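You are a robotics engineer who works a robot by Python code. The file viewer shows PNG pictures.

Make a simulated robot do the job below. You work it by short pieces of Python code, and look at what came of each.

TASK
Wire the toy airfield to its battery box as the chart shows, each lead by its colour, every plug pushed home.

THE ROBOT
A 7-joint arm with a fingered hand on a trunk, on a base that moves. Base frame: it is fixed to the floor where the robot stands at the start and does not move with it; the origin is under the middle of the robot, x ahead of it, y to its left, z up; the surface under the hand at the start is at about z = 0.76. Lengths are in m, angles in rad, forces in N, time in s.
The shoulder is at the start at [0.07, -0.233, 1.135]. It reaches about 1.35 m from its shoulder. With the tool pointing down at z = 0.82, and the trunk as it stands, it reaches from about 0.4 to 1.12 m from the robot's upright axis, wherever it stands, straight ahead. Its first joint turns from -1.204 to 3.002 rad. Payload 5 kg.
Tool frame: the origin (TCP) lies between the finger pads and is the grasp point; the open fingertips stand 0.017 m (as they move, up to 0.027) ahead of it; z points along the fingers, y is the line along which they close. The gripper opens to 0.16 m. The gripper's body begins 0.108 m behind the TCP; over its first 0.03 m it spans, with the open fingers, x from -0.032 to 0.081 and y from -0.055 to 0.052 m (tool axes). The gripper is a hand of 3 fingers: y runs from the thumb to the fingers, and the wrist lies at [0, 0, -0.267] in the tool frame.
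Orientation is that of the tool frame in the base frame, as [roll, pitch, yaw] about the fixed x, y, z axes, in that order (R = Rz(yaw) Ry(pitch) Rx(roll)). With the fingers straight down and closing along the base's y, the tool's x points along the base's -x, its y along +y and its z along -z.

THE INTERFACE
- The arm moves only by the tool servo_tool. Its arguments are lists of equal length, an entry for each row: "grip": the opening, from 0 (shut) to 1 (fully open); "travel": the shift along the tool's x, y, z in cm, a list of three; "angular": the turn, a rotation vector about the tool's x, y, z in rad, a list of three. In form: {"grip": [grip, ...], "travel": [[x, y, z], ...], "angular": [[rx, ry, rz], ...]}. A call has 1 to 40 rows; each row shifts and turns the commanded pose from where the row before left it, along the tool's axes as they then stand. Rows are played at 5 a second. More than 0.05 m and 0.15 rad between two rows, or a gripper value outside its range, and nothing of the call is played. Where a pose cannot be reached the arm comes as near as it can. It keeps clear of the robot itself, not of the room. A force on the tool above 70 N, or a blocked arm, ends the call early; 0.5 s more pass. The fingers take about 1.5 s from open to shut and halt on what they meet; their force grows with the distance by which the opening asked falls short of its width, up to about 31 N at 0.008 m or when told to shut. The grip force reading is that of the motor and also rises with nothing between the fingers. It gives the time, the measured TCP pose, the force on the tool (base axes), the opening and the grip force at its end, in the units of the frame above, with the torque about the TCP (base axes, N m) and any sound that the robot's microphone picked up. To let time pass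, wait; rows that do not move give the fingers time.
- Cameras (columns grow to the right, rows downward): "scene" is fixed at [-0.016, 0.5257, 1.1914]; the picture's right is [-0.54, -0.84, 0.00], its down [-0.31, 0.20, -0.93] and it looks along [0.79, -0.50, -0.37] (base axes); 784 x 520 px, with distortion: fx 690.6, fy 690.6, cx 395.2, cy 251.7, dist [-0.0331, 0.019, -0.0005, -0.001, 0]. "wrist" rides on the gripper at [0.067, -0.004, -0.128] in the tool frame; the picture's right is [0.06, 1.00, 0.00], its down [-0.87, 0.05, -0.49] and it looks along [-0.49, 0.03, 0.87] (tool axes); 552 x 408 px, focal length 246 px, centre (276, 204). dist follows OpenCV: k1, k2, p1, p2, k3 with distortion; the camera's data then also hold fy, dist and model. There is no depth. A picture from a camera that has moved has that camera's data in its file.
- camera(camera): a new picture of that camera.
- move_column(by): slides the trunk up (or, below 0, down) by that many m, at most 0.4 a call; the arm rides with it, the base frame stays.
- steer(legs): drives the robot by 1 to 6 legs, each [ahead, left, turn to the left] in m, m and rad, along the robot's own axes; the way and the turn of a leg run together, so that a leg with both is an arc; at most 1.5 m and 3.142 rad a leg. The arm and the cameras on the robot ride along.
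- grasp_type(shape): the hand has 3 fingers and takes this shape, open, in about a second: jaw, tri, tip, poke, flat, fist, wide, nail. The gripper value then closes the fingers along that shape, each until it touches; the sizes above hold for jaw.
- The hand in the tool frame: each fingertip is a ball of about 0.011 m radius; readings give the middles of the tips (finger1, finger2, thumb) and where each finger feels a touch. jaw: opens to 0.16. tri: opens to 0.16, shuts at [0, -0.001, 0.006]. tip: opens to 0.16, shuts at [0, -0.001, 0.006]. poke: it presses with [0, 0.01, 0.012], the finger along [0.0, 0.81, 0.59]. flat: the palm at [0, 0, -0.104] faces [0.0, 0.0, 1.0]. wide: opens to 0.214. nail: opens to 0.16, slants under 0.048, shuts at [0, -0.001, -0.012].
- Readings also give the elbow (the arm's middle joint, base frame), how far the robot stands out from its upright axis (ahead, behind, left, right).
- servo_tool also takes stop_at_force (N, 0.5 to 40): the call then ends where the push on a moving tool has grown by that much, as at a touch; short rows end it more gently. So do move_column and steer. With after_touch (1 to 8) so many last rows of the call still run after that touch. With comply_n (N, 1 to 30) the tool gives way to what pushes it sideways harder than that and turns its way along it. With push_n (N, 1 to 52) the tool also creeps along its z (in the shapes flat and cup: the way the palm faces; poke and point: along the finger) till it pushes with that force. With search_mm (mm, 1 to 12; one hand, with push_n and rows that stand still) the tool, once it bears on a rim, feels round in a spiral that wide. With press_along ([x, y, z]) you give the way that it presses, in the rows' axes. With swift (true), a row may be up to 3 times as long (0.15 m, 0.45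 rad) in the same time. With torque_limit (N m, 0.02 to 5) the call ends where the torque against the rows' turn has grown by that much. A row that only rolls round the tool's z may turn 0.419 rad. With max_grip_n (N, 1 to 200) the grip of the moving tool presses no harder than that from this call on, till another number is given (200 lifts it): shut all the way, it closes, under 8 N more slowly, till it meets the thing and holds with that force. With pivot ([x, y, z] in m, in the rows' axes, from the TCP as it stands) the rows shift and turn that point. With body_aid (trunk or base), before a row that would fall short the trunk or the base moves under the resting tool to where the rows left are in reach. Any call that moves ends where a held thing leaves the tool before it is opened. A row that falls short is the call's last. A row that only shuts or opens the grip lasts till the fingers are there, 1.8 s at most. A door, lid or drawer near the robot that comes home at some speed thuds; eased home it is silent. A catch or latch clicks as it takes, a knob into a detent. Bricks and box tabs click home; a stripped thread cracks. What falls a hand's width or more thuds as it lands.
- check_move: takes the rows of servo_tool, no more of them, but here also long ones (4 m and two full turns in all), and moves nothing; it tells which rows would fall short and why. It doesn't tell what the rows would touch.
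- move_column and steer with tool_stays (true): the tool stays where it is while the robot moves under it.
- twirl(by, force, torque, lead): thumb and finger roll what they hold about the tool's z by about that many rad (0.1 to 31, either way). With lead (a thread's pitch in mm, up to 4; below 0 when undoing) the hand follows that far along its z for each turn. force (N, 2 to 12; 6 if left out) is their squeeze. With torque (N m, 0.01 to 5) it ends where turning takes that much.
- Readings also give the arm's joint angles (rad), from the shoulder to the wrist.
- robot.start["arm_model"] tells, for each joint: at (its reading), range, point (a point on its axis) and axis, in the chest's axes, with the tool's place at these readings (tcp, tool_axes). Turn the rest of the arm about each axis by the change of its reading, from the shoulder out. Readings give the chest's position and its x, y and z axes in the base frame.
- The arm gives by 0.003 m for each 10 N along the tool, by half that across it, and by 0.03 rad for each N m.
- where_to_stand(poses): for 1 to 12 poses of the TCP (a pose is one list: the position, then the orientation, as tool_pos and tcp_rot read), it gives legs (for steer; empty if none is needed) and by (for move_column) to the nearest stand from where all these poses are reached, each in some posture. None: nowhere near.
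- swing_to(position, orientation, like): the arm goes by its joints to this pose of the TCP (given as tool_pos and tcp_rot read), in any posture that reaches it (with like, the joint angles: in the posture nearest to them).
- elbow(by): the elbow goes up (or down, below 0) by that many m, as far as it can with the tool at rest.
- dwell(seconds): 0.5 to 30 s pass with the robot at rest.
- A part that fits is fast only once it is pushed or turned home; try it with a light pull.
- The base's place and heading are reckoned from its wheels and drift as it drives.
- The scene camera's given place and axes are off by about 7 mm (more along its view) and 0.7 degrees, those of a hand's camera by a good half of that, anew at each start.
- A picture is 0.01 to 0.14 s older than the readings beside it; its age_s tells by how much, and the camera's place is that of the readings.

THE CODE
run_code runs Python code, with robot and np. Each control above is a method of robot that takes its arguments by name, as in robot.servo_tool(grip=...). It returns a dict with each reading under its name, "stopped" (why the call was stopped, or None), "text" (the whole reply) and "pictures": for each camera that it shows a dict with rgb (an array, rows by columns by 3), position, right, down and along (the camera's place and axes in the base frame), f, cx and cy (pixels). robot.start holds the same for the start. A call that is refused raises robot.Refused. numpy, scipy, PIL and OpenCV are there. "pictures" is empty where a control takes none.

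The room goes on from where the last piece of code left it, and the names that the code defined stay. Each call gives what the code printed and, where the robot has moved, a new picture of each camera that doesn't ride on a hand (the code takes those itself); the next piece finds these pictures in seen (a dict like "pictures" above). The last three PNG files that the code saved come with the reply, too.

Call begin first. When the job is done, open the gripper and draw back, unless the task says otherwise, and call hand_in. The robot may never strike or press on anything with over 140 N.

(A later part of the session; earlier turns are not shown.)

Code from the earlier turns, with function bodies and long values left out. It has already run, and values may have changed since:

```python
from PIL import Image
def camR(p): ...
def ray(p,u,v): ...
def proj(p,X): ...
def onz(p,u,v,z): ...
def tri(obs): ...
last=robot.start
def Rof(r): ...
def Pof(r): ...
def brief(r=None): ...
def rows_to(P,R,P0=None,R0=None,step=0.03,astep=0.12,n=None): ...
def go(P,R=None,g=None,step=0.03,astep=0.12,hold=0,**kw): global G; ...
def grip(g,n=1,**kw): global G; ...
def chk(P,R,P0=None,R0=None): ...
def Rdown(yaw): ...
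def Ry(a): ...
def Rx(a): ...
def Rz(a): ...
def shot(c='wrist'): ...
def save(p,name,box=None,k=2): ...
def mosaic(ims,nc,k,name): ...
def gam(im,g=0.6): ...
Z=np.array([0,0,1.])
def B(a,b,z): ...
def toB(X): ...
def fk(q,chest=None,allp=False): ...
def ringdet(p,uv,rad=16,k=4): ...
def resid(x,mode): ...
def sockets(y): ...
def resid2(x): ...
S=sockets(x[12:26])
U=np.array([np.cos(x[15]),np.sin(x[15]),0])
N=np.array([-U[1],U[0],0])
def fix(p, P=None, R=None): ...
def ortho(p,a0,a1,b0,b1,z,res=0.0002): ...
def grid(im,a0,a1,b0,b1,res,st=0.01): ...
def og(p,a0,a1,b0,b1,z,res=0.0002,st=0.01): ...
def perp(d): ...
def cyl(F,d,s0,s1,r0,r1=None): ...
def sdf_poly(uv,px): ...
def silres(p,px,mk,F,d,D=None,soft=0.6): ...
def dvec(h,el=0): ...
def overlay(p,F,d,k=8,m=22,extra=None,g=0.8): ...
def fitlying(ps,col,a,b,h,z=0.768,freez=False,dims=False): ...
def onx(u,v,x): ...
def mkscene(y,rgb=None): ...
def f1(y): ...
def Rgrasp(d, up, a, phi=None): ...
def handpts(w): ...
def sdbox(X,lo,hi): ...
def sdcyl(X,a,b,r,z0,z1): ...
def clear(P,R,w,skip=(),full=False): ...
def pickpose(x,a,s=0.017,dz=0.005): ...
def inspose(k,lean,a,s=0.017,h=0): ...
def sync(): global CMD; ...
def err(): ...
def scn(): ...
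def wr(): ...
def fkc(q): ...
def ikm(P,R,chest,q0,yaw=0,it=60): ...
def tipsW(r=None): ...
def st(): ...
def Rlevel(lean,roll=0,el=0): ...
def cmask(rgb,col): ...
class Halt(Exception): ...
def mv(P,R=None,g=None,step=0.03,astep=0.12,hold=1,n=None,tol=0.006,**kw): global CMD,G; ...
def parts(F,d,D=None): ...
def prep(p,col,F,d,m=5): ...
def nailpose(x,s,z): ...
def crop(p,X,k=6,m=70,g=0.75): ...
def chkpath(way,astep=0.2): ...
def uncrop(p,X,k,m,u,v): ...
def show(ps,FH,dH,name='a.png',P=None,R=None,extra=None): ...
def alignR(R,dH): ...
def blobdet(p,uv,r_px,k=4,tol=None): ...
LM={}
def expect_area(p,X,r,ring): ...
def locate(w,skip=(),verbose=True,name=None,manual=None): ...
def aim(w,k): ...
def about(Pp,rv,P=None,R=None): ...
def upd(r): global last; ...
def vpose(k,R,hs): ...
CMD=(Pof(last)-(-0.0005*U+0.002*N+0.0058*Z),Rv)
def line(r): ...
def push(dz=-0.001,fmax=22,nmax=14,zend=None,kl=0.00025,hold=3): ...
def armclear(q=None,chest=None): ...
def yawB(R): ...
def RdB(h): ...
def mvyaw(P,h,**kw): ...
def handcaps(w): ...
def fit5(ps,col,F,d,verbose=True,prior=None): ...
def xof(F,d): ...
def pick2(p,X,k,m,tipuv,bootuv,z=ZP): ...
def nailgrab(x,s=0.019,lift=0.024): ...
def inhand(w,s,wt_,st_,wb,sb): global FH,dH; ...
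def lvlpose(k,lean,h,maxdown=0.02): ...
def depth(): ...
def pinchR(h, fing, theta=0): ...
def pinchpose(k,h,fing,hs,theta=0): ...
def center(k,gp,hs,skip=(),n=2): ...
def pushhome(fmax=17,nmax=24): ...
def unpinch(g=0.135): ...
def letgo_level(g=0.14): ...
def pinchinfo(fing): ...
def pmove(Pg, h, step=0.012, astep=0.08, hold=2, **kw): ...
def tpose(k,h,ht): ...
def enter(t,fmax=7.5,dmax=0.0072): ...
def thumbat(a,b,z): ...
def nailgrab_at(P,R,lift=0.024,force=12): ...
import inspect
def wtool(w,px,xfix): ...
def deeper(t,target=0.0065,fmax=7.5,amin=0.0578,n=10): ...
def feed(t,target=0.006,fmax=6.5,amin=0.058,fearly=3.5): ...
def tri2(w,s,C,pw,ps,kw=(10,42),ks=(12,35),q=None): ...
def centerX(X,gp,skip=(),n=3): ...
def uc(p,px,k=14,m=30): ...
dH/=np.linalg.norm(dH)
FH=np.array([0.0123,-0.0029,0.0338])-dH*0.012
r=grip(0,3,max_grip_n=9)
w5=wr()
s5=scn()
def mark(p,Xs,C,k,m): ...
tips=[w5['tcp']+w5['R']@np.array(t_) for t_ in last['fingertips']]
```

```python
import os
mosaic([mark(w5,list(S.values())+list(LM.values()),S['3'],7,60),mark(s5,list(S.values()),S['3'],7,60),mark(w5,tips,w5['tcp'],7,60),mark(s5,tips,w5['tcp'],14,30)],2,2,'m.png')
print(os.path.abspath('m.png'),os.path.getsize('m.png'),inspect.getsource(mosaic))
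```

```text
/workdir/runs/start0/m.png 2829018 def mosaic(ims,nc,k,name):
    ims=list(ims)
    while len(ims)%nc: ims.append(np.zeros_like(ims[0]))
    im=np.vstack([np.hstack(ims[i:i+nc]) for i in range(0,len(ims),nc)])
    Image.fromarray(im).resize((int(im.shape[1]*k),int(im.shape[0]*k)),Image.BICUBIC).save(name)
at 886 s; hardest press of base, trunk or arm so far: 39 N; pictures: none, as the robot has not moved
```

View /workdir/runs/start0/m.png

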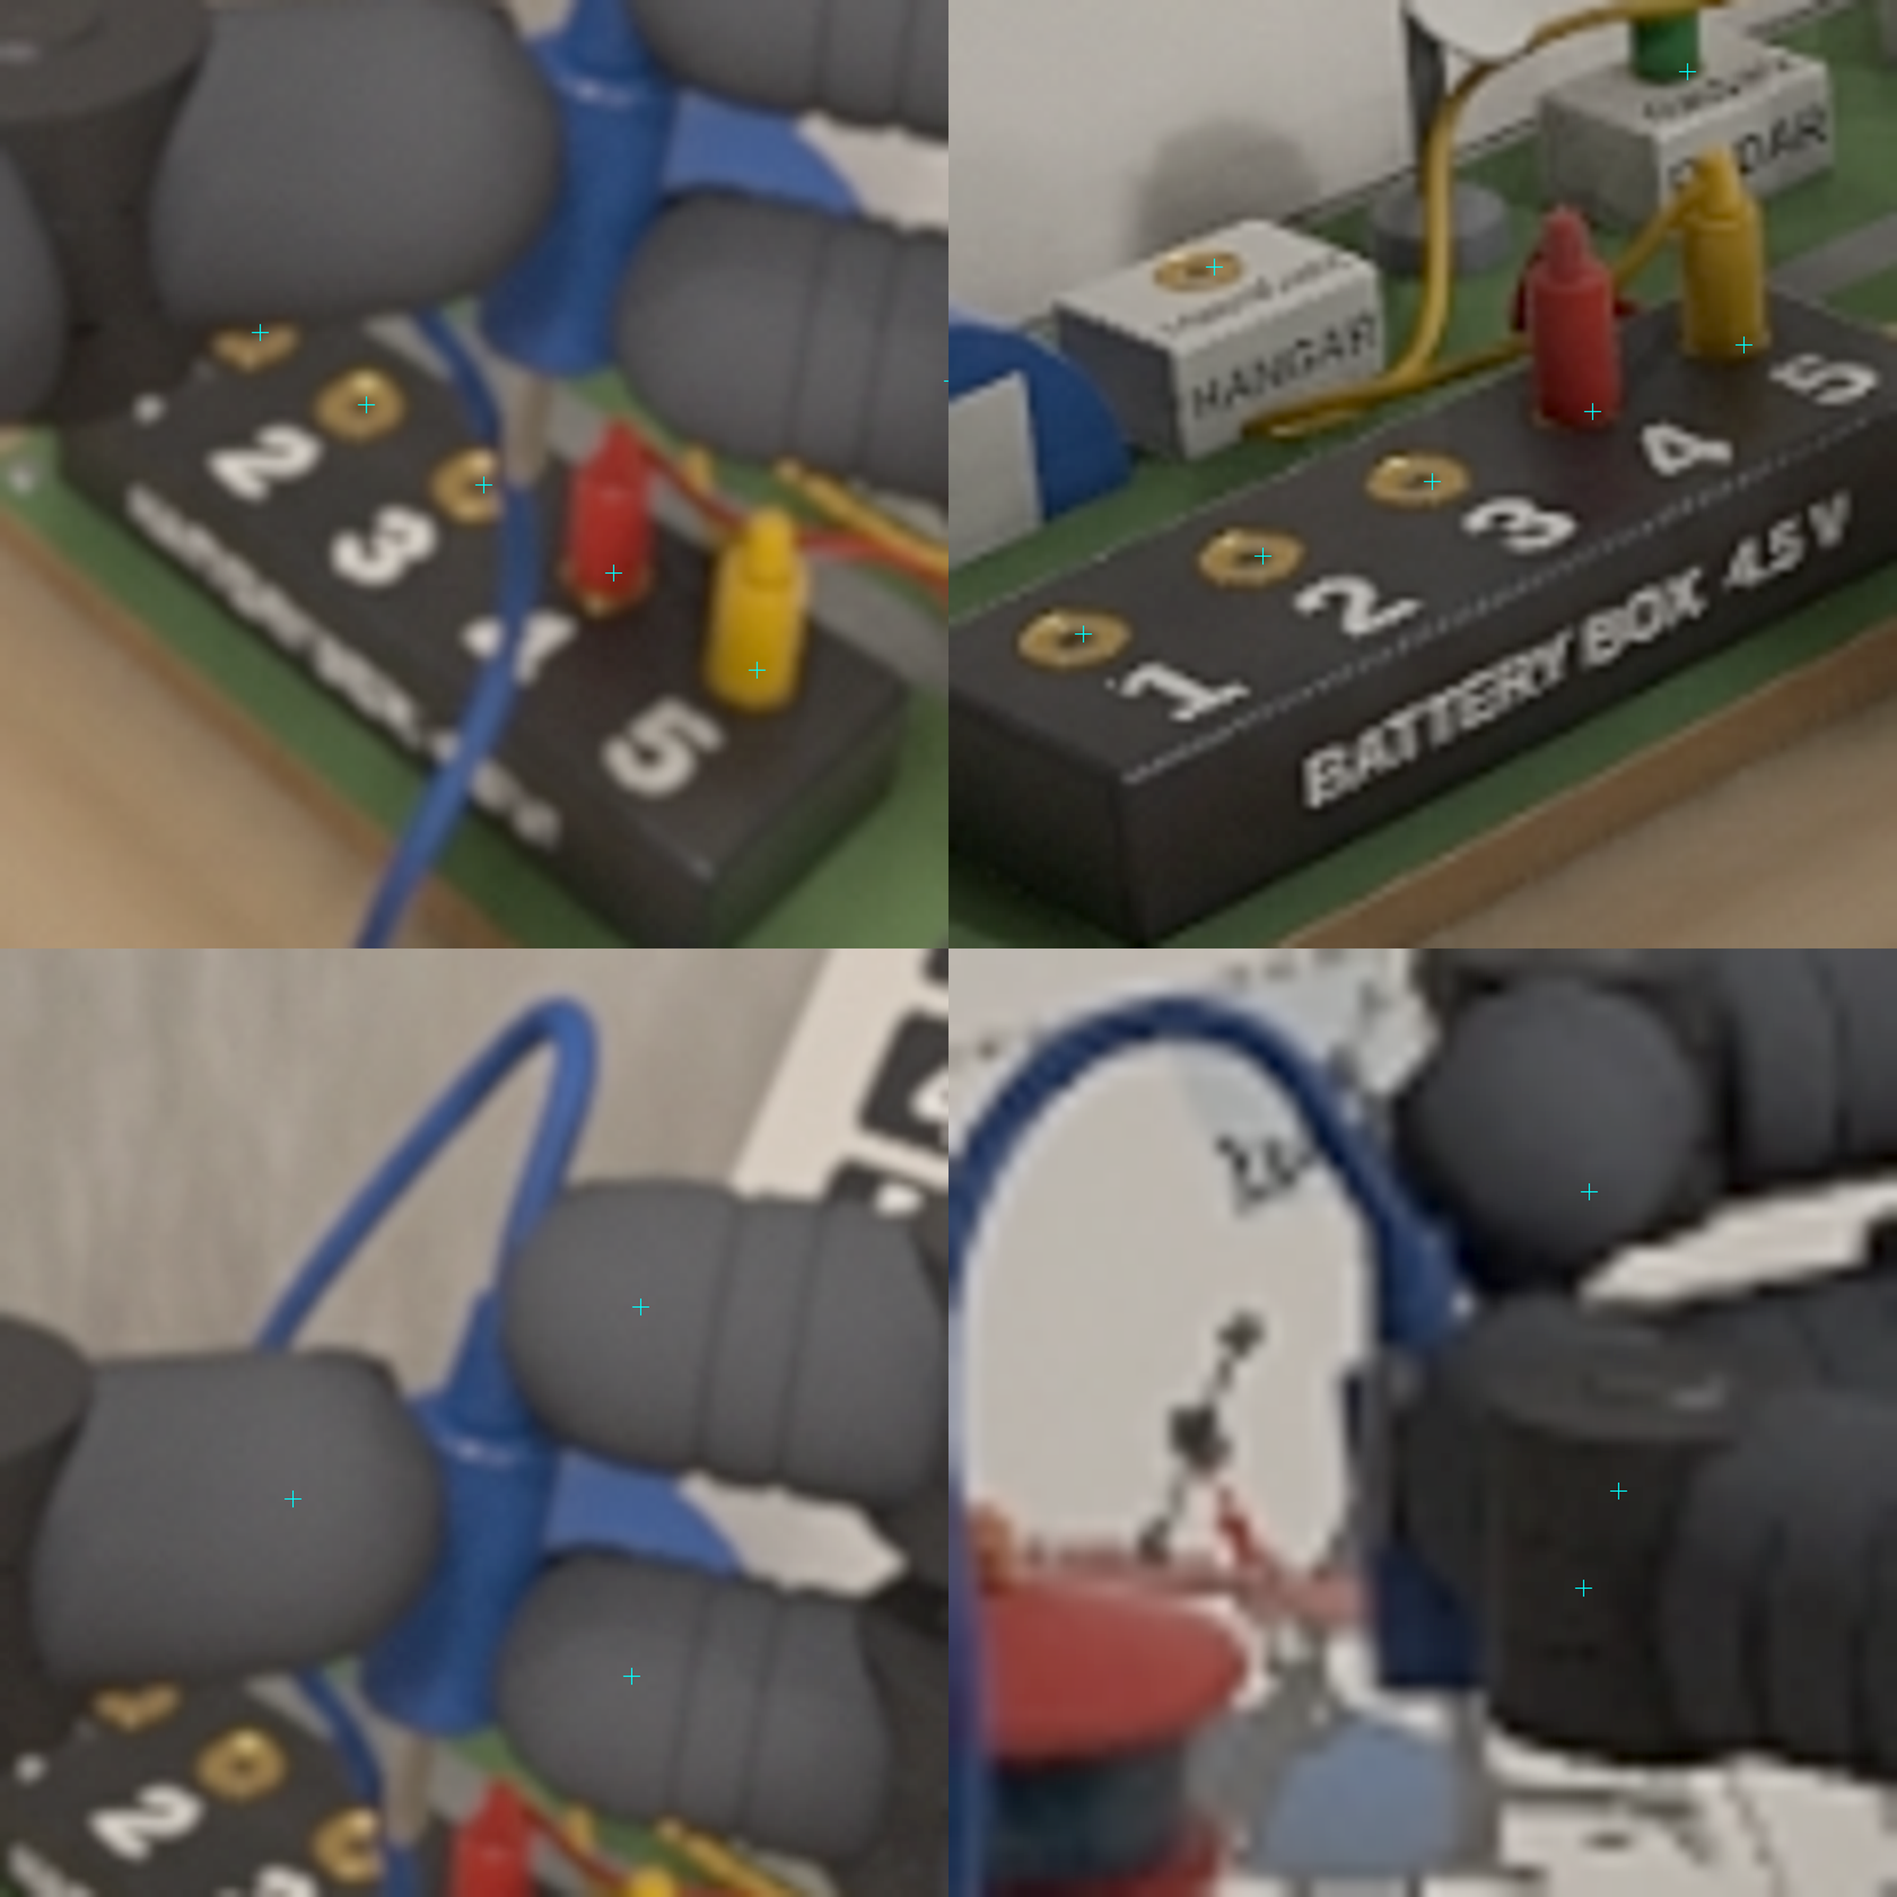

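```python
inhand(w5,s5,(369,722),(540,760),(430,332),(485,318))
K='2'
for lean in (-92,-97,-102):
    P,R=lvlpose(K,lean,-0.006);print(lean,clear(P,R,0.005),clear(P,R,0.02))
print(chkpath([(B(.08,-.08,.93),Rlevel(np.radians(-82))),lvlpose(K,-99,0.05),lvlpose(K,-99,-0.007)]))
r=mv(B(.08,-.08,.935),Rlevel(np.radians(-82)),astep=0.08,step=0.015,hold=0);line(r)
P1,R1=lvlpose(K,-99,0.05)
r=mv(P1-N*0.03-U*0.01,R1,astep=0.08,step=0.012,hold=0);line(r)
r=mv(P1,R1,step=0.01,hold=3);line(r);print(armclear())
w=wr();s=scn();q=locate(w);t=aim(q,K);show([q,s],FH,dH,extra=[S[K]]);save(w,'w.png')
```

```text
[-0.0313 -0.0044 -0.01  ] [0.0004 0.0004] [ 0.0118 -0.0008 -0.0043] [0.0005 0.0005] 0.04360329552835419
dH [-0.9879 -0.0841 -0.1306] FH [-0.0195 -0.0034 -0.0085]
-92 {'bat': (4.5, 4), 'plug4': (9.6, 4), 'table': (20.4, 11), 'board': (33.7, 5)} {'plug4': (3.6, 4), 'bat': (5.1, 4), 'table': (20.4, 11), 'plug5': (31.4, 4)}
-97 {'bat': (4.5, 4), 'plug4': (12.6, 4), 'table': (20.4, 11), 'board': (34.0, 5)} {'bat': (5.1, 4), 'plug4': (7.4, 4), 'table': (20.4, 11), 'board': (34.5, 5)}
-102 {'bat': (4.5, 4), 'plug4': (15.8, 4), 'table': (20.4, 11), 'board': (34.5, 4)} {'bat': (5.1, 4), 'plug4': (11.4, 4), 'table': (20.4, 11), 'board': (35.1, 4)}
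(6, 'every row is in reach')
   pos [ 80.9 -79.6 936.2] cmdz 935.0 F [-0.2, -0.4, -0.1] T [0.01, 0.02, 0.02] gf 9.1 op 0.0023 [[0.0121, 0.0031, -0.003], [-0.0159, 0.0036, -0.0091], [-0.002, -0.0059, -0.0082]]
   pos [ 26.1 -20.8 887.2] cmdz 886.2 F [-0.3, 0.4, 0.0] T [0.01, -0.03, 0.0] gf 9.1 op 0.0023 [[0.0121, 0.0042, -0.0028], [-0.0145, 0.0044, -0.0087], [-0.0017, -0.0062, -0.0071]]
   pos [ 35.7   8.6 886.9] cmdz 886.2 F [0.16, 0.0, 0.0] T [-0.01, -0.01, 0.01] gf 9.0 op 0.0023 [[0.0125, 0.0027, -0.0029], [-0.0144, 0.0042, -0.0081], [-0.0018, -0.0065, -0.0068]]
([np.float64(0.1308), np.float64(0.1173), np.float64(0.1223)], array([-0.019, -0.344,  0.846]), array([-0.007, -0.257,  0.882]))
   locate d(a,b,z)mm [ 0.5  0.4 -0.2] rot [ 0.0002 -0.0004  0.0002] [('1', 1.25, [0.0, 0.0]), ('2', 1.26, [0.0, 0.1]), ('3', 1.28, [-0.0, -0.1]), ('L20', np.float64(1.18), [0.2, -0.4]), ('L31', np.float64(0.7), [-0.8, 0.5]), ('L41', np.float64(0.94), [0.3, 0.1])]
   tip-socket (a,b,z) mm [ 0.8  0.3 50.2] tilt [-0.011 -0.105]
at 892 s; hardest press of base, trunk or arm so far: 39 N; pictures: scene, a.png, w.png
```

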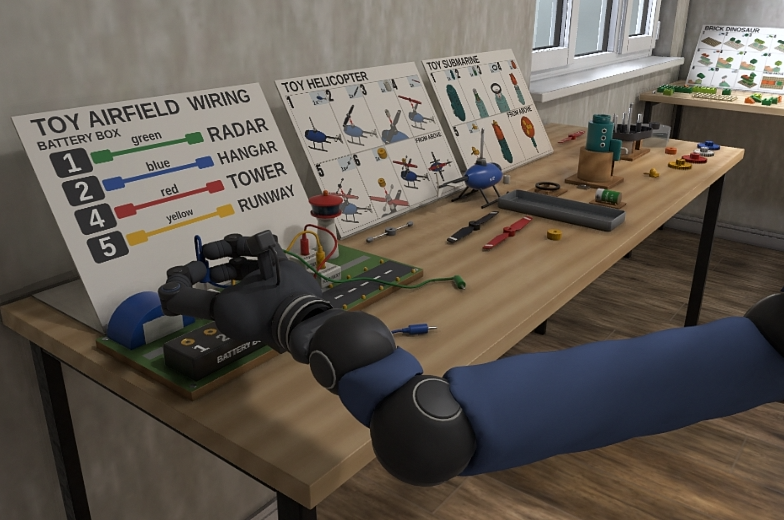

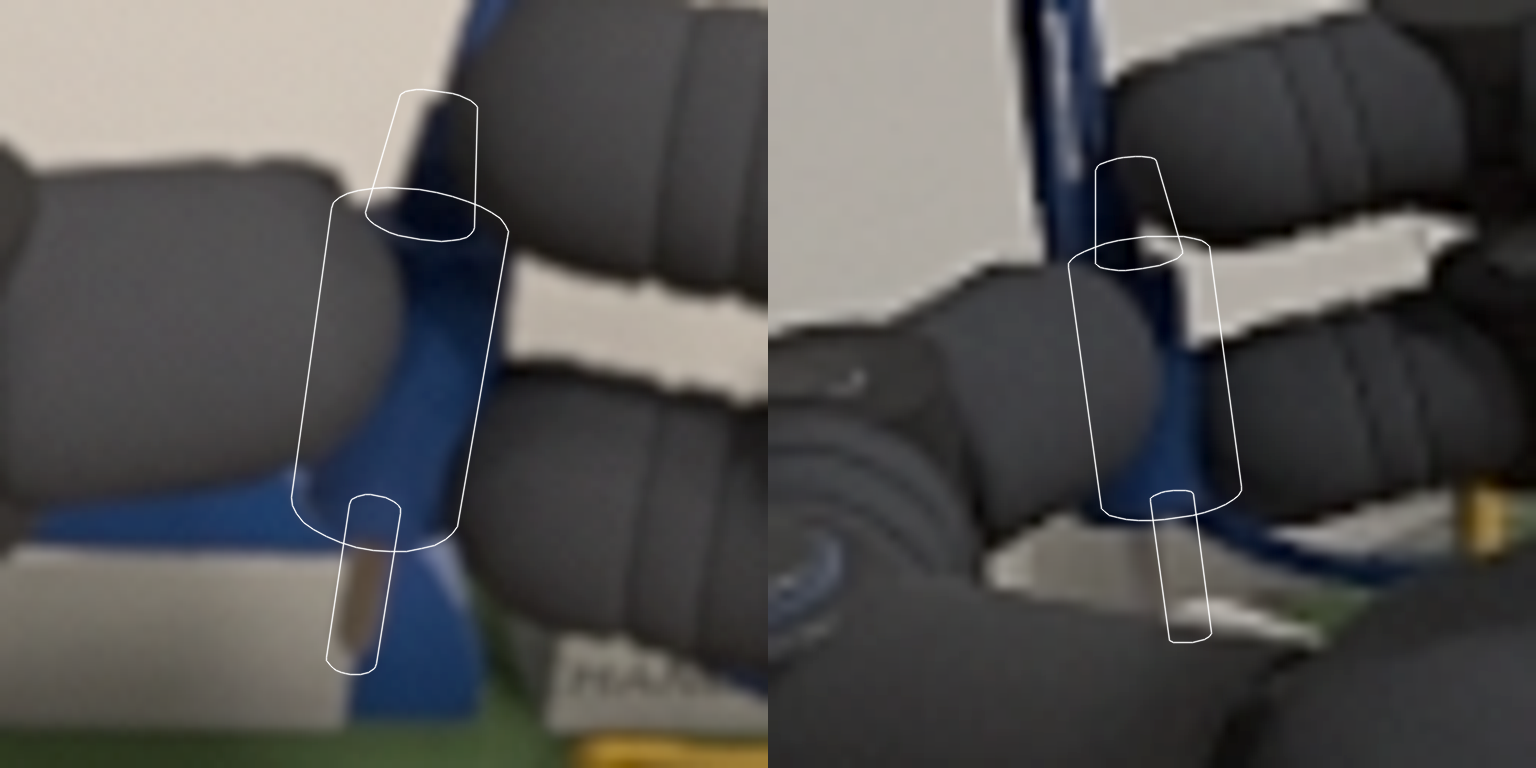

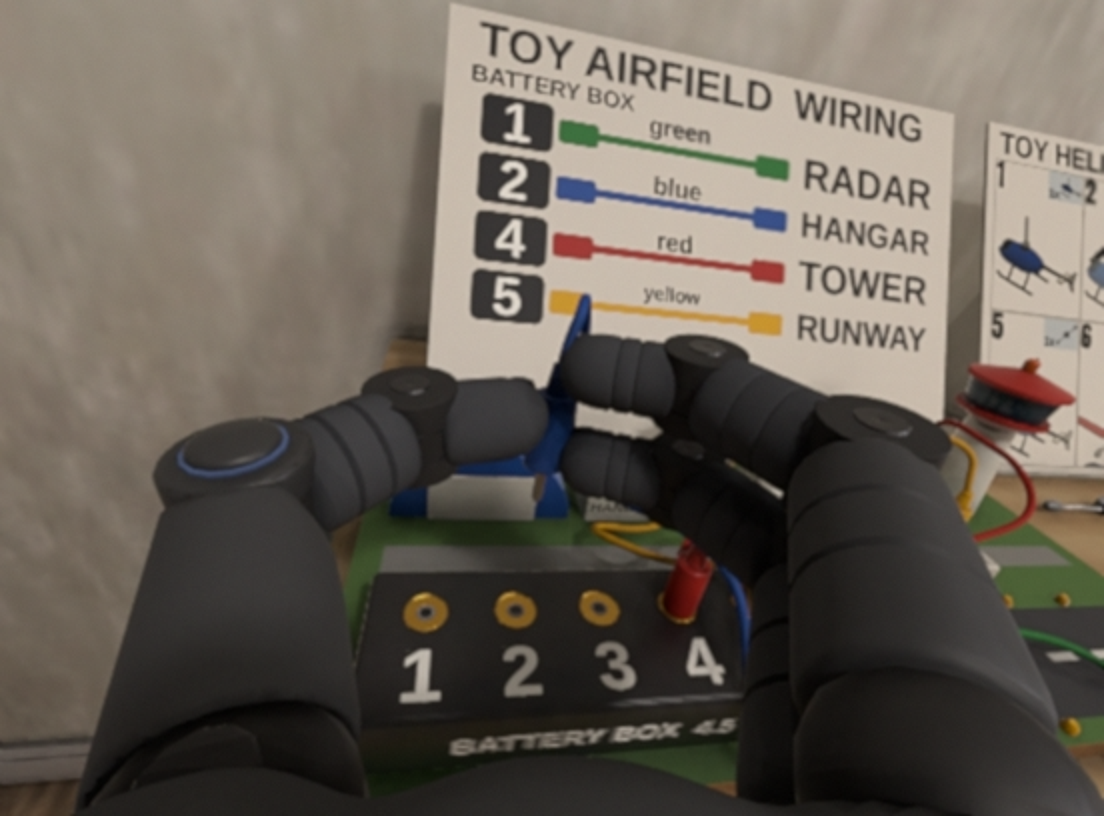

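```python
tt=np.array([-0.0311,-0.0044,-0.0088]);bt=np.array([0.0120,-0.0008,-0.0045])
dH=(tt-bt)/np.linalg.norm(tt-bt);FH=tt-dH*0.012;print(dH,FH)
P1,R1=lvlpose(K,-99,0.02,0.035)
r=mv(P1,R1,step=0.008,hold=1,stop_at_force=4);line(r)
P1,R1=lvlpose(K,-99,0.006,0.035)
r=mv(P1,R1,step=0.003,hold=3,stop_at_force=4);line(r);print(armclear())
w=wr();s=scn();q=locate(w,skip=['3']);t=aim(q,K);show([q,s],FH,dH,extra=[S[K],S['1'],S['3']]);save(w,'w.png')
```

```text
[-0.9916 -0.0828 -0.0989] [-0.0192 -0.0034 -0.0076]
   pos [ 36.5   5.5 856.4] cmdz 856.1 F [-0.6, 0.2, 0.6] T [0.0, 0.02, 0.02] gf 8.9 op 0.0023 [[0.0119, 0.003, -0.0027], [-0.0152, 0.0038, -0.0085], [-0.0011, -0.0059, -0.0072]]
   pos [ 35.6   6.5 842.6] cmdz 842.1 F [-0.05, -0.04, -0.1] T [0.01, -0.01, 0.01] gf 8.6 op 0.0023 [[0.0121, 0.0021, -0.0021], [-0.0153, 0.0033, -0.0082], [-0.0019, -0.0054, -0.0071]]
([np.float64(0.1113), np.float64(0.0756), np.float64(0.0758)], array([-0.017, -0.347,  0.803]), array([-0.007, -0.259,  0.835]))
   locate d(a,b,z)mm [1.  0.1 0.7] rot [-0.0006 -0.0008  0.0005] [('1', 1.24, [0.0, 0.1]), ('2', 1.23, [-0.0, -0.2]), ('L10', np.float64(1.14), [0.2, -0.3]), ('L21', np.float64(1.03), [-0.1, 0.2]), ('L31', np.float64(0.81), [-0.0, 0.5])]
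   tip-socket (a,b,z) mm [1.3 0.1 6.9] tilt [-0.007 -0.063]
at 896 s; hardest press of base, trunk or arm so far: 39 N; pictures: scene, a.png, w.png
```

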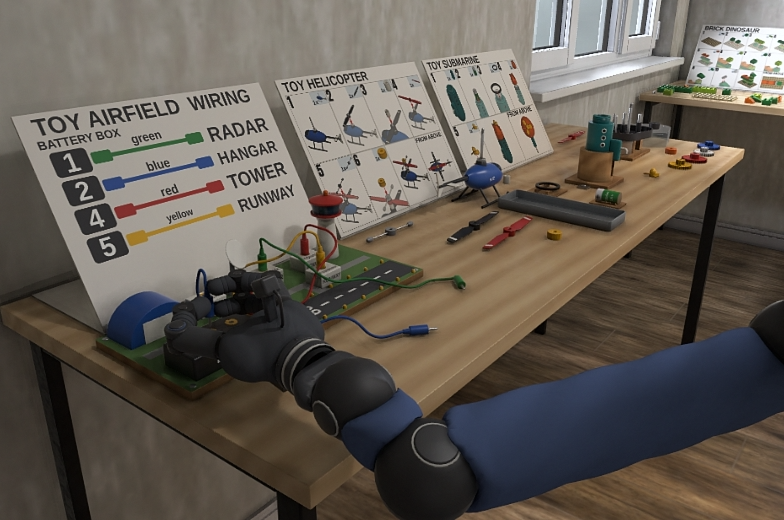

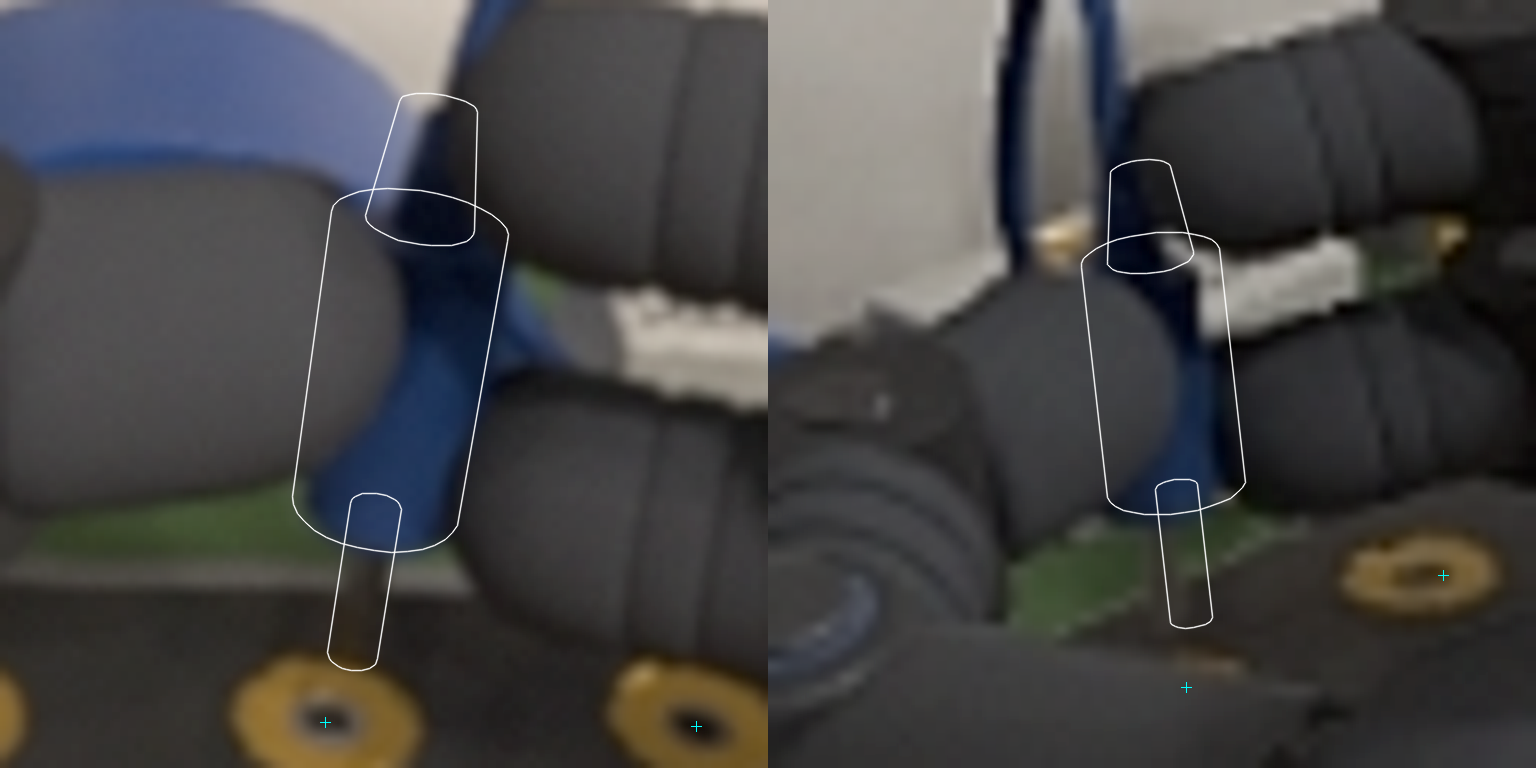

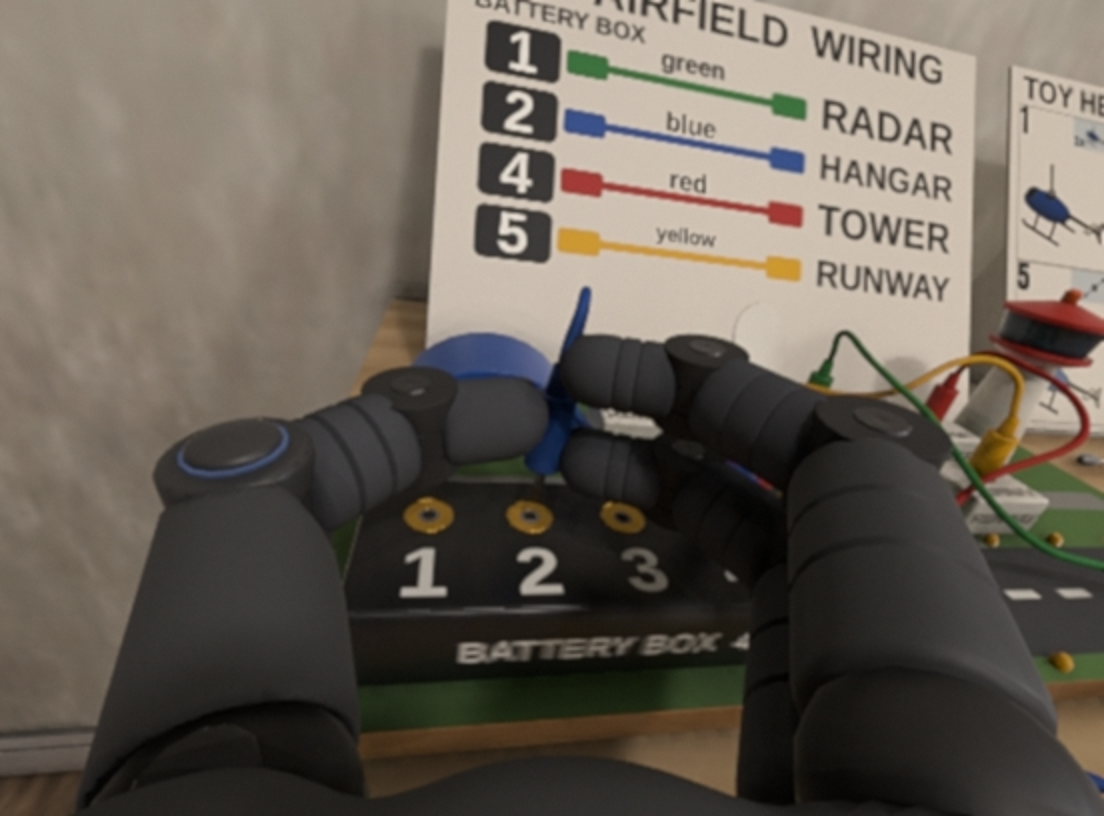

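```python
FH=FH+np.array([0,0,-0.0005]);t=aim(q,K)
mv(CMD[0]-t+Z*0.0025,step=0.002,hold=3)
w=wr();q=locate(w,skip=['3']);t=aim(q,K)
feed(t,0.0056,fmax=6.5)
w=wr();s=scn();q=locate(w,skip=[K,'3']);t=aim(q,K);line(last)
mosaic([crop(w,S[K]+Z*0.015,10,42),crop(s,S[K]+Z*0.015,14,30)],2,1,'a.png')
```

```text
tip-socket (a,b,z) mm [ 1.2 -0.4  6.9] tilt [-0.007 -0.063]
   locate d(a,b,z)mm [0.1 0.4 0.9] rot [-0.0006 -0.001   0.0027] [('1', 1.21, [-0.1, -0.0]), ('2', 1.19, [0.1, -0.1]), ('L10', np.float64(1.11), [0.3, -0.1]), ('L21', np.float64(1.1), [-0.3, 0.1]), ('L31', np.float64(0.73), [-0.2, 0.6])]
   tip-socket (a,b,z) mm [-0.4 -0.3  3.1] tilt [-0.007 -0.063]
   depth -2.1 F [0.15, 0.1, 0.1] gf 8.9 arm 0.0708
   depth -1.1 F [0.12, 0.24, -0.08] gf 8.5 arm 0.0695
   depth -0.5 F [-0.97, -0.26, 1.06] gf 8.9 arm 0.0687
   depth 0.3 F [-1.0, -0.17, 1.4] gf 9.3 arm 0.0676
   depth 0.8 F [-0.73, -0.08, 2.61] gf 9.1 arm 0.0669
   depth 1.6 F [-0.24, -0.05, 3.19] gf 9.3 arm 0.0669
   depth 2.6 F [-0.71, 0.09, 3.26] gf 8.8 arm 0.066
   depth 2.9 F [-1.48, -0.73, 5.04] gf 9.6 arm 0.0654
   depth 3.7 F [-2.14, 0.4, 5.6] gf 9.0 arm 0.0654
   depth 4.8 F [-1.74, -0.49, 5.33] gf 9.3 arm 0.0636
   depth 5.6 F [-0.88, 0.5, 5.72] gf 9.1 arm 0.0632
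   locate d(a,b,z)mm [-0.1  0.2  0. ] rot [ 0.0005 -0.0003  0.0002] [('L10', np.float64(1.13), [0.2, -0.1]), ('L21', np.float64(1.02), [-0.3, 0.2])]
   tip-socket (a,b,z) mm [-0.6 -1.4 -7. ] tilt [-0.006 -0.062]
   pos [ 34.3   6.3 829.6] cmdz 826.7 F [-0.88, 0.5, 5.72] T [0.02, 0.01, -0.01] gf 9.1 op 0.0022 [[0.0122, 0.0027, -0.0025], [-0.0149, 0.0038, -0.0082], [-0.0028, -0.0059, -0.0061]]
at 911 s; hardest press of base, trunk or arm so far: 39 N; pictures: scene, a.png
```

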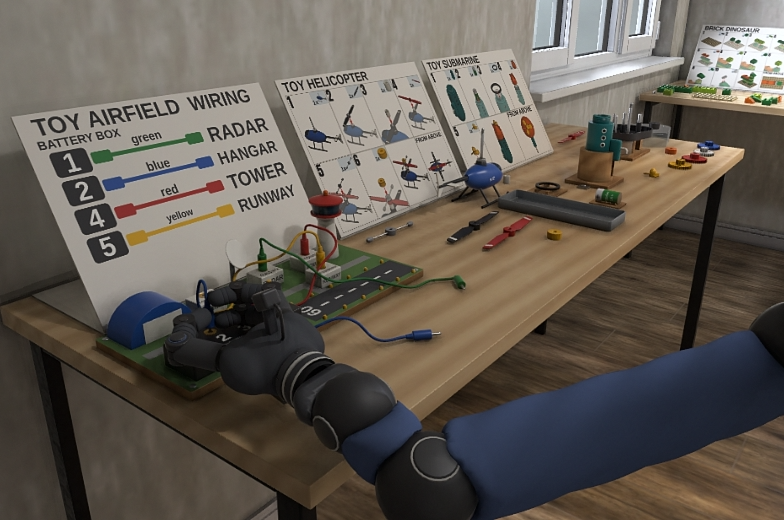

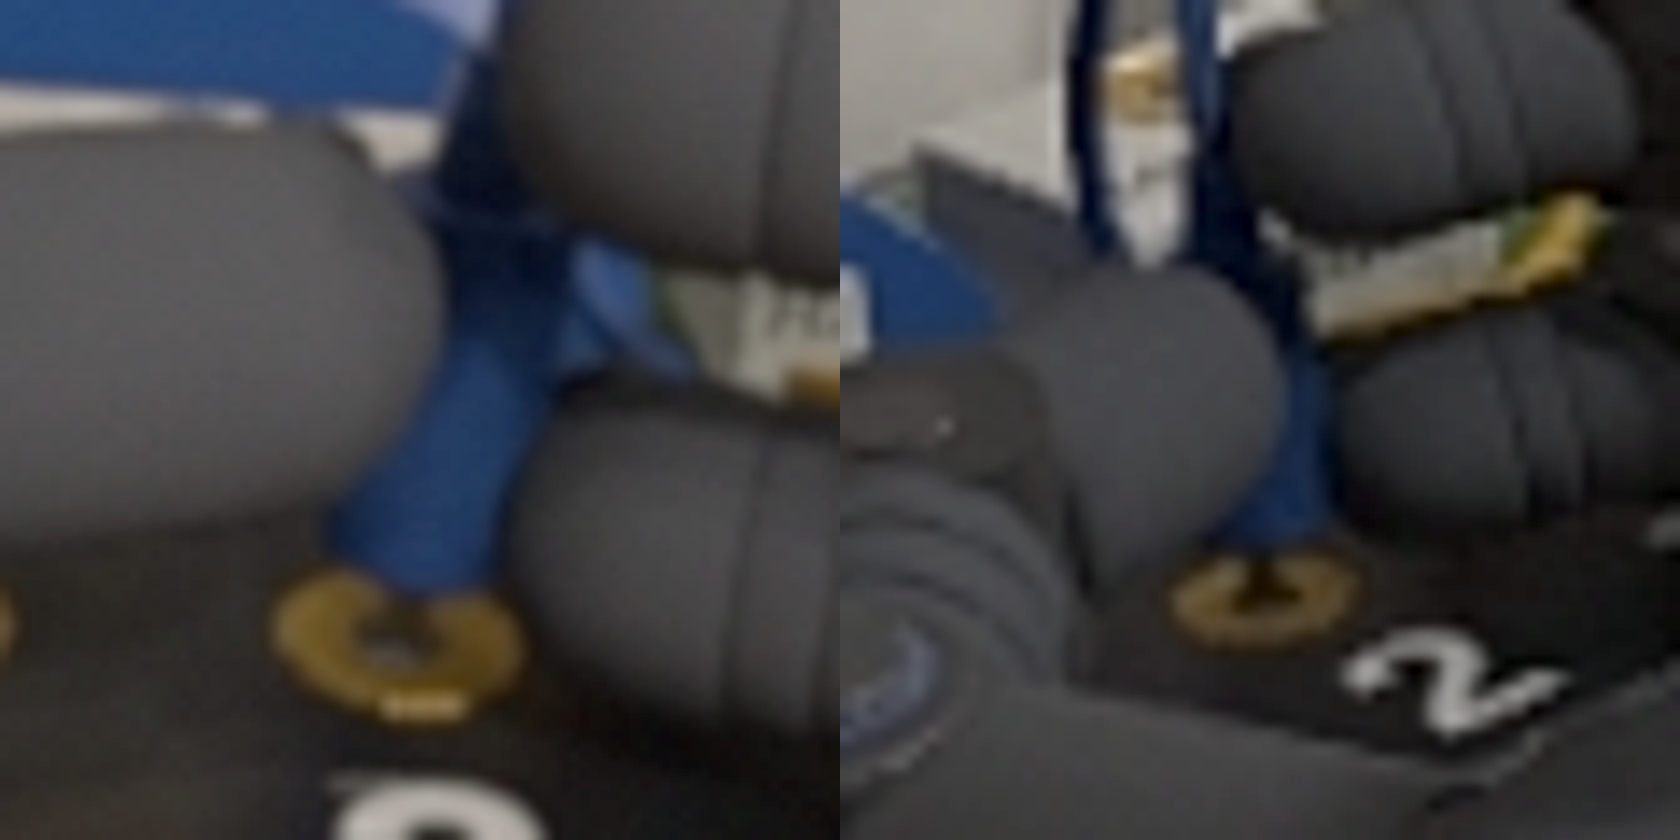

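```python
F=np.array(last['mean force'])
r=mv(CMD[0]+Z*min(0.004,max(0,F[2]-1)*0.0005),n=1,hold=2,tol=0.012);line(r)
r=grip(0.135,3);line(r)
r=mv(CMD[0]-CMD[1][:,2]*0.028+Z*0.008,step=0.008,hold=1,stop_at_force=5);line(r)
r=mv(CMD[0]-CMD[1][:,2]*0.008+Z*0.035,step=0.01,hold=1,stop_at_force=5);line(r)
w=wr();save(w,'w1.png')
way=[(B(.05,-.05,.92),Rlevel(np.radians(-88))),(B(.12,-.08,.96),Rlevel(np.radians(-70))),(B(.12,-.08,.97),RdB(-np.pi+0.5))]
print(chkpath(way,astep=0.1))
for P,R in way: r=mv(P,R,astep=0.11,step=0.02,hold=0)
upd(robot.grasp_type(shape='tip'));MODE='tip';G=1.0;grip(0.13,2)
r=mv(B(.14,.0,.97),RdB(np.radians(-170)),hold=3)
w=wr();s=scn();save(w,'w.png');save(s,'s.png')
for fing_,hs_ in ((1,[-195,-180,-165,-150,-135,-120,-105,-90,-60,-45,-30,-15,0,15,30,45]),):
  for h_ in hs_:
    for th in (15,):
        P,R,gp_=pinchpose('HANGAR',np.radians(h_),fing_,0.0175,np.radians(th));c=clear(P,R,0.012,skip=['boxHANGAR']);c2=clear(P,R,0.018,skip=['boxHANGAR'])
        print(fing_,h_,th,list(c.items())[:3],list(c2.items())[:1])
```

```text
pos [ 34.4   6.4 829.7] cmdz 829.0 F [-2.19, 0.97, 0.88] T [0.04, 0.01, 0.01] gf 9.3 op 0.0021 [[0.0122, 0.0028, -0.003], [-0.0153, 0.0047, -0.0076], [-0.0033, -0.0052, -0.0069]]
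   pos [ 34.1   6.9 829.7] cmdz 829.0 F [-0.9, 0.29, 0.39] T [-0.02, -0.01, 0.0] gf 0.0 op 0.0209 None
   pos [ 30.3 -21.5 837.7] cmdz 836.0 F [0.2, -0.2, 0.5] T [-0.01, 0.02, -0.02] gf 0.0 op 0.0209 None
   pos [ 31.  -28.3 871.5] cmdz 870.8 F [0.2, -0.1, -0.5] T [-0.01, 0.0, 0.01] gf 0.0 op 0.0209 None
(29, 'every row is in reach')
1 -195 15 [('dish', (10.7, 3)), ('mast', (25.1, 3)), ('hangar', (26.0, 0))] [('dish', (10.5, 3))]
1 -180 15 [('dish', (15.6, 3)), ('hangar', (22.0, 0)), ('board', (27.8, 6))] [('dish', (16.4, 3))]
1 -165 15 [('hangar', (18.5, 0)), ('dish', (21.7, 3)), ('board', (27.8, 6))] [('hangar', (18.0, 0))]
1 -150 15 [('hangar', (15.7, 0)), ('dish', (22.5, 6)), ('board', (27.8, 6))] [('hangar', (14.7, 0))]
1 -135 15 [('hangar', (13.8, 0)), ('dish', (14.3, 7)), ('board', (27.8, 6))] [('hangar', (12.4, 0))]
1 -120 15 [('dish', (6.5, 7)), ('hangar', (12.9, 0)), ('mast', (24.6, 7))] [('dish', (5.1, 7))]
1 -105 15 [('dish', (-1.0, 7)), ('hangar', (13.0, 0)), ('mast', (17.8, 7))] [('dish', (-3.0, 7))]
1 -90 15 [('dish', (-6.1, 7)), ('mast', (13.1, 7)), ('hangar', (14.0, 0))] [('dish', (-8.5, 7))]
1 -60 15 [('dish', (0.3, 7)), ('hangar', (12.5, 3)), ('mast', (17.9, 7))] [('dish', (-0.9, 7))]
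1 -45 15 [('dish', (9.7, 7)), ('hangar', (11.3, 3)), ('mast', (26.3, 7))] [('dish', (9.2, 7))]
1 -30 15 [('hangar', (11.3, 3)), ('dish', (19.8, 7)), ('board', (27.8, 6))] [('hangar', (10.6, 3))]
1 -15 15 [('hangar', (12.6, 3)), ('board', (27.8, 6)), ('dish', (29.3, 7))] [('hangar', (12.3, 3))]
1 0 15 [('hangar', (15.1, 3)), ('dish', (27.5, 1)), ('board', (27.8, 6))] [('hangar', (15.4, 3))]
1 15 15 [('hangar', (16.1, 6)), ('dish', (19.8, 1)), ('board', (27.8, 6))] [('hangar', (15.2, 6))]
1 30 15 [('dish', (12.5, 1)), ('hangar', (13.1, 6)), ('board', (27.8, 6))] [('hangar', (11.6, 6))]
1 45 15 [('dish', (6.2, 1)), ('hangar', (11.0, 6)), ('mast', (24.8, 1))] [('dish', (5.4, 1))]
at 933 s; hardest press of base, trunk or arm so far: 39 N; pictures: scene, w1.png, w.png, s.png
```

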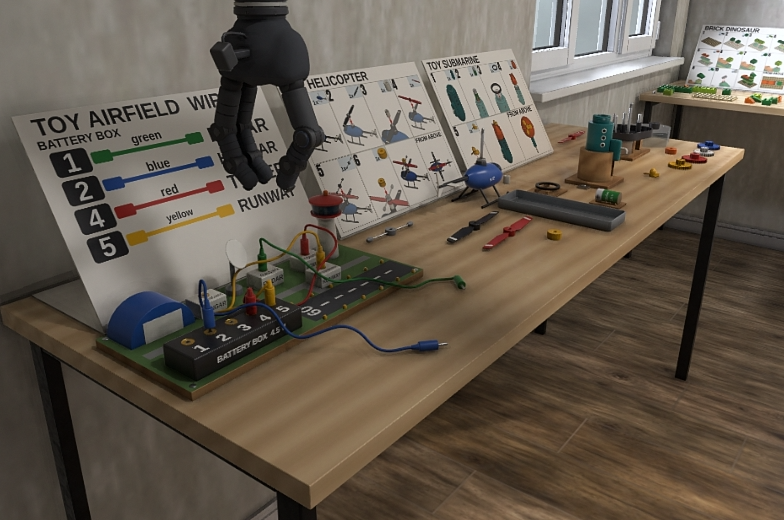

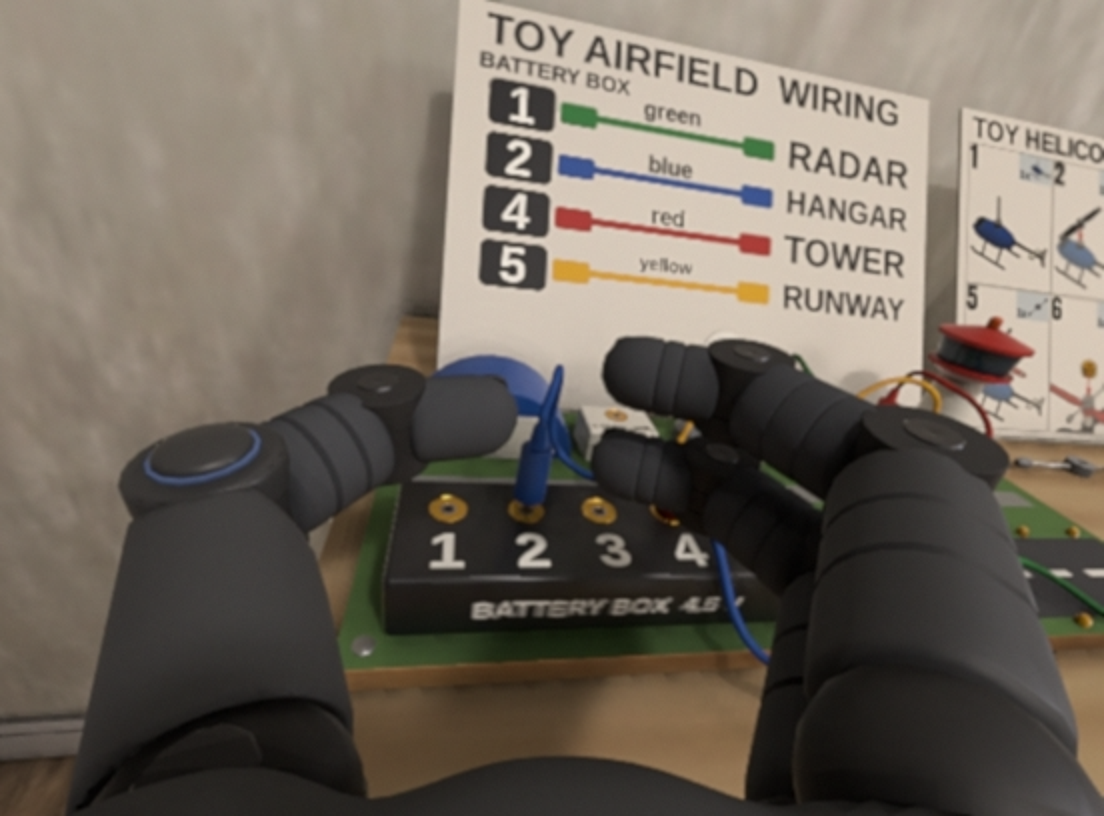

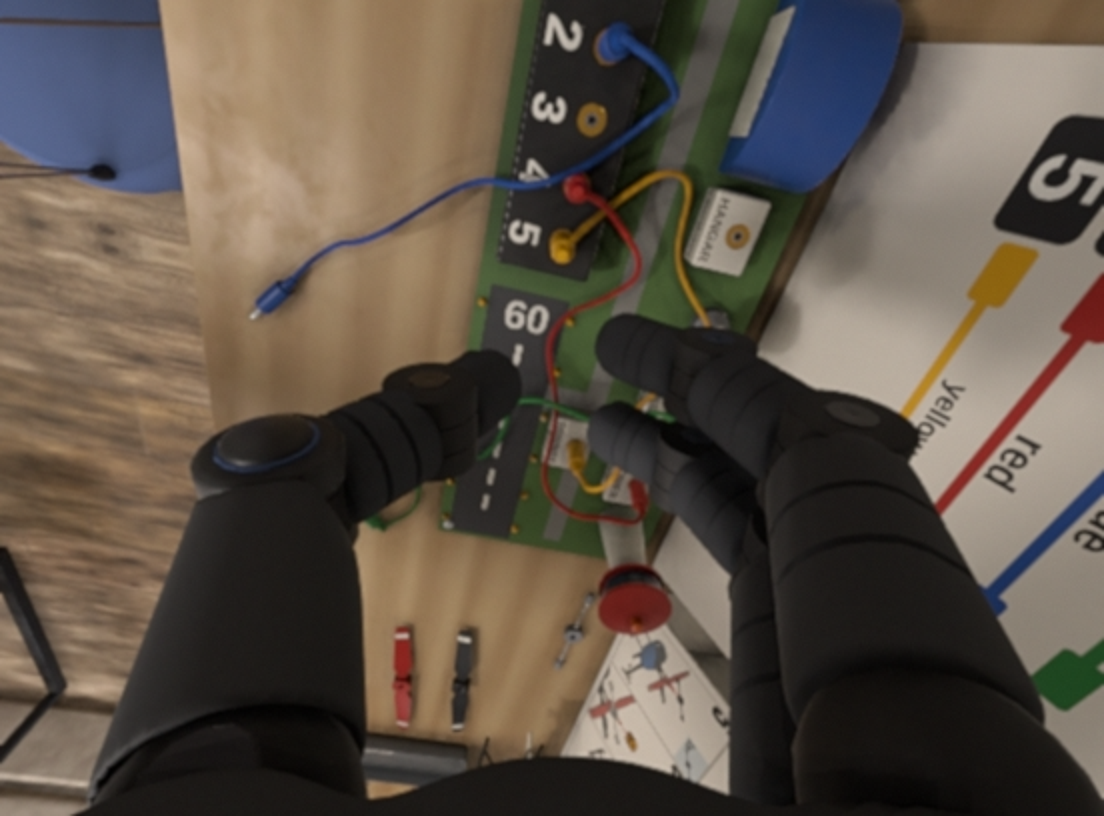

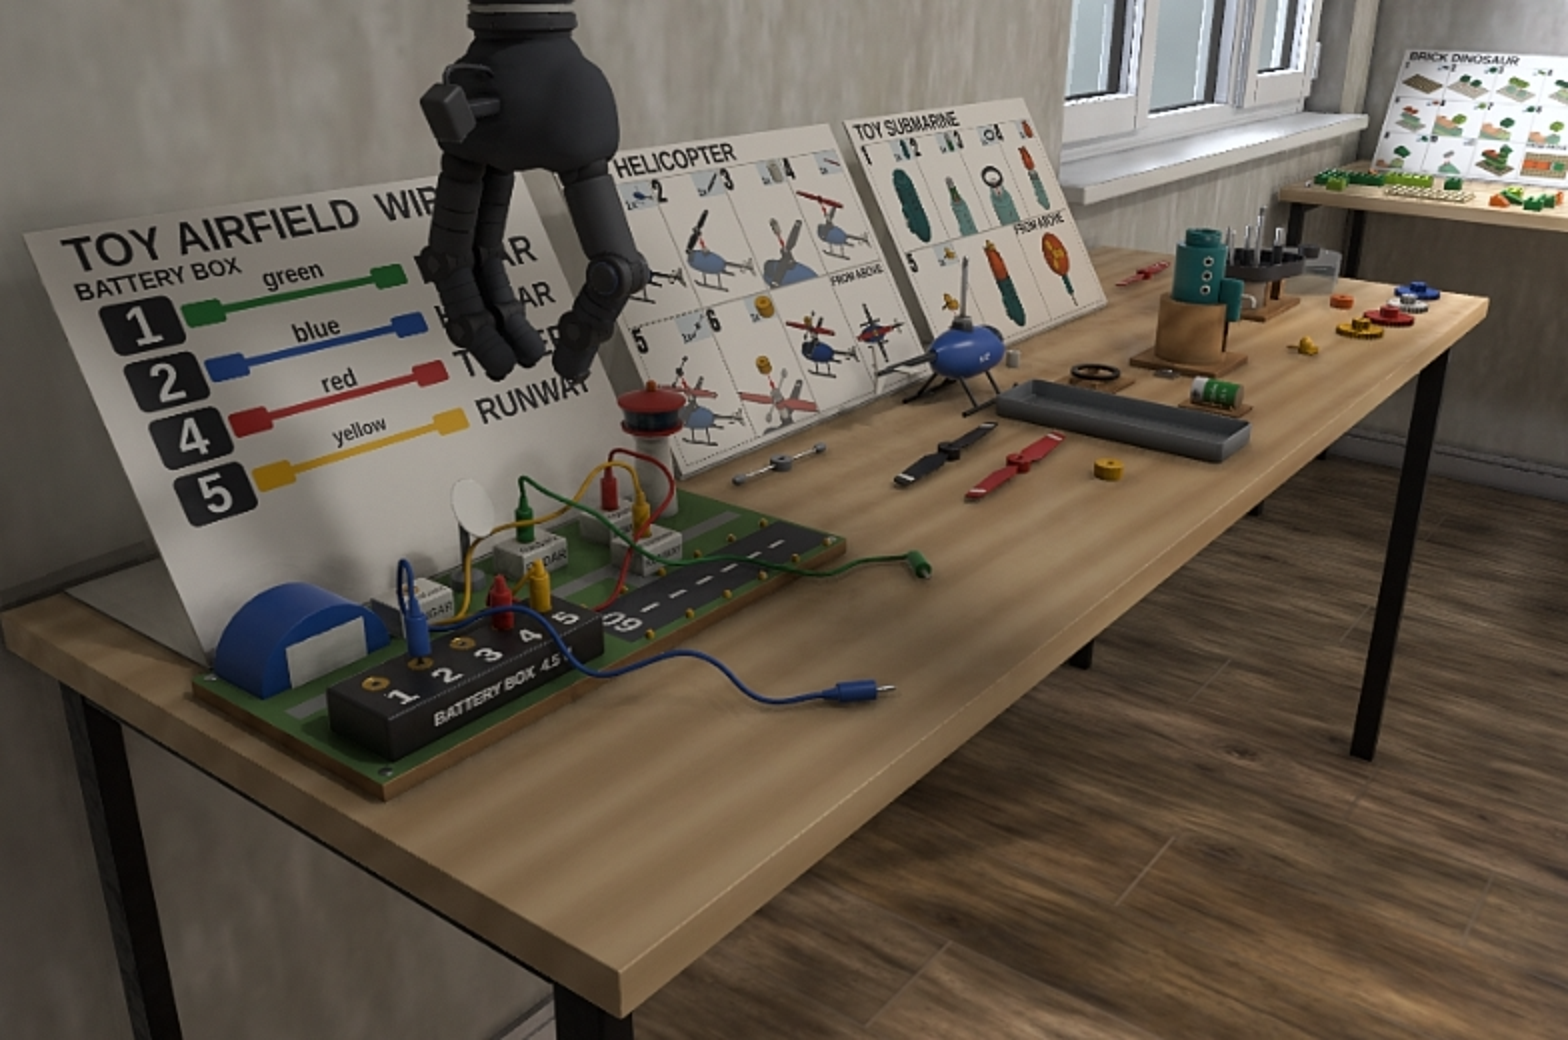

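```python
fing=1;TH_=np.radians(15);h=np.radians(20);gap=0.007;hs=gap+0.0175
P,R,gp=pinchpose(K,h,fing,hs,TH_);print(clear(P,R,0.021))
mvyaw(P+Z*0.13,h)
r=mv(P+Z*0.075,R,step=0.015,hold=3);line(r)
w=wr();s=scn();q=locate(w,skip=[K]);save(w,'w.png');mosaic([crop(w,S[K]+Z*0.02,10,42),crop(s,S[K]+Z*0.02,12,35)],2,1,'a.png')
```

```text
{'bat': (12.5, 6), 'hangar': (31.9, 7), 'plug4': (34.5, 1), 'board': (42.5, 6)}
   pos [ 27.3  -0.8 908.7] cmdz 908.7 F [0.43, 0.25, 0.1] T [0.04, 0.05, -0.02] gf 0.1 op 0.0214 None
   locate d(a,b,z)mm [-0.8 -0.6 -0.7] rot [-0.0001 -0.0001  0.    ] [('1', 1.31, [0.1, -0.1]), ('3', 1.19, [-0.1, 0.1])]
at 944 s; hardest press of base, trunk or arm so far: 39 N; pictures: scene, w.png, a.png
```

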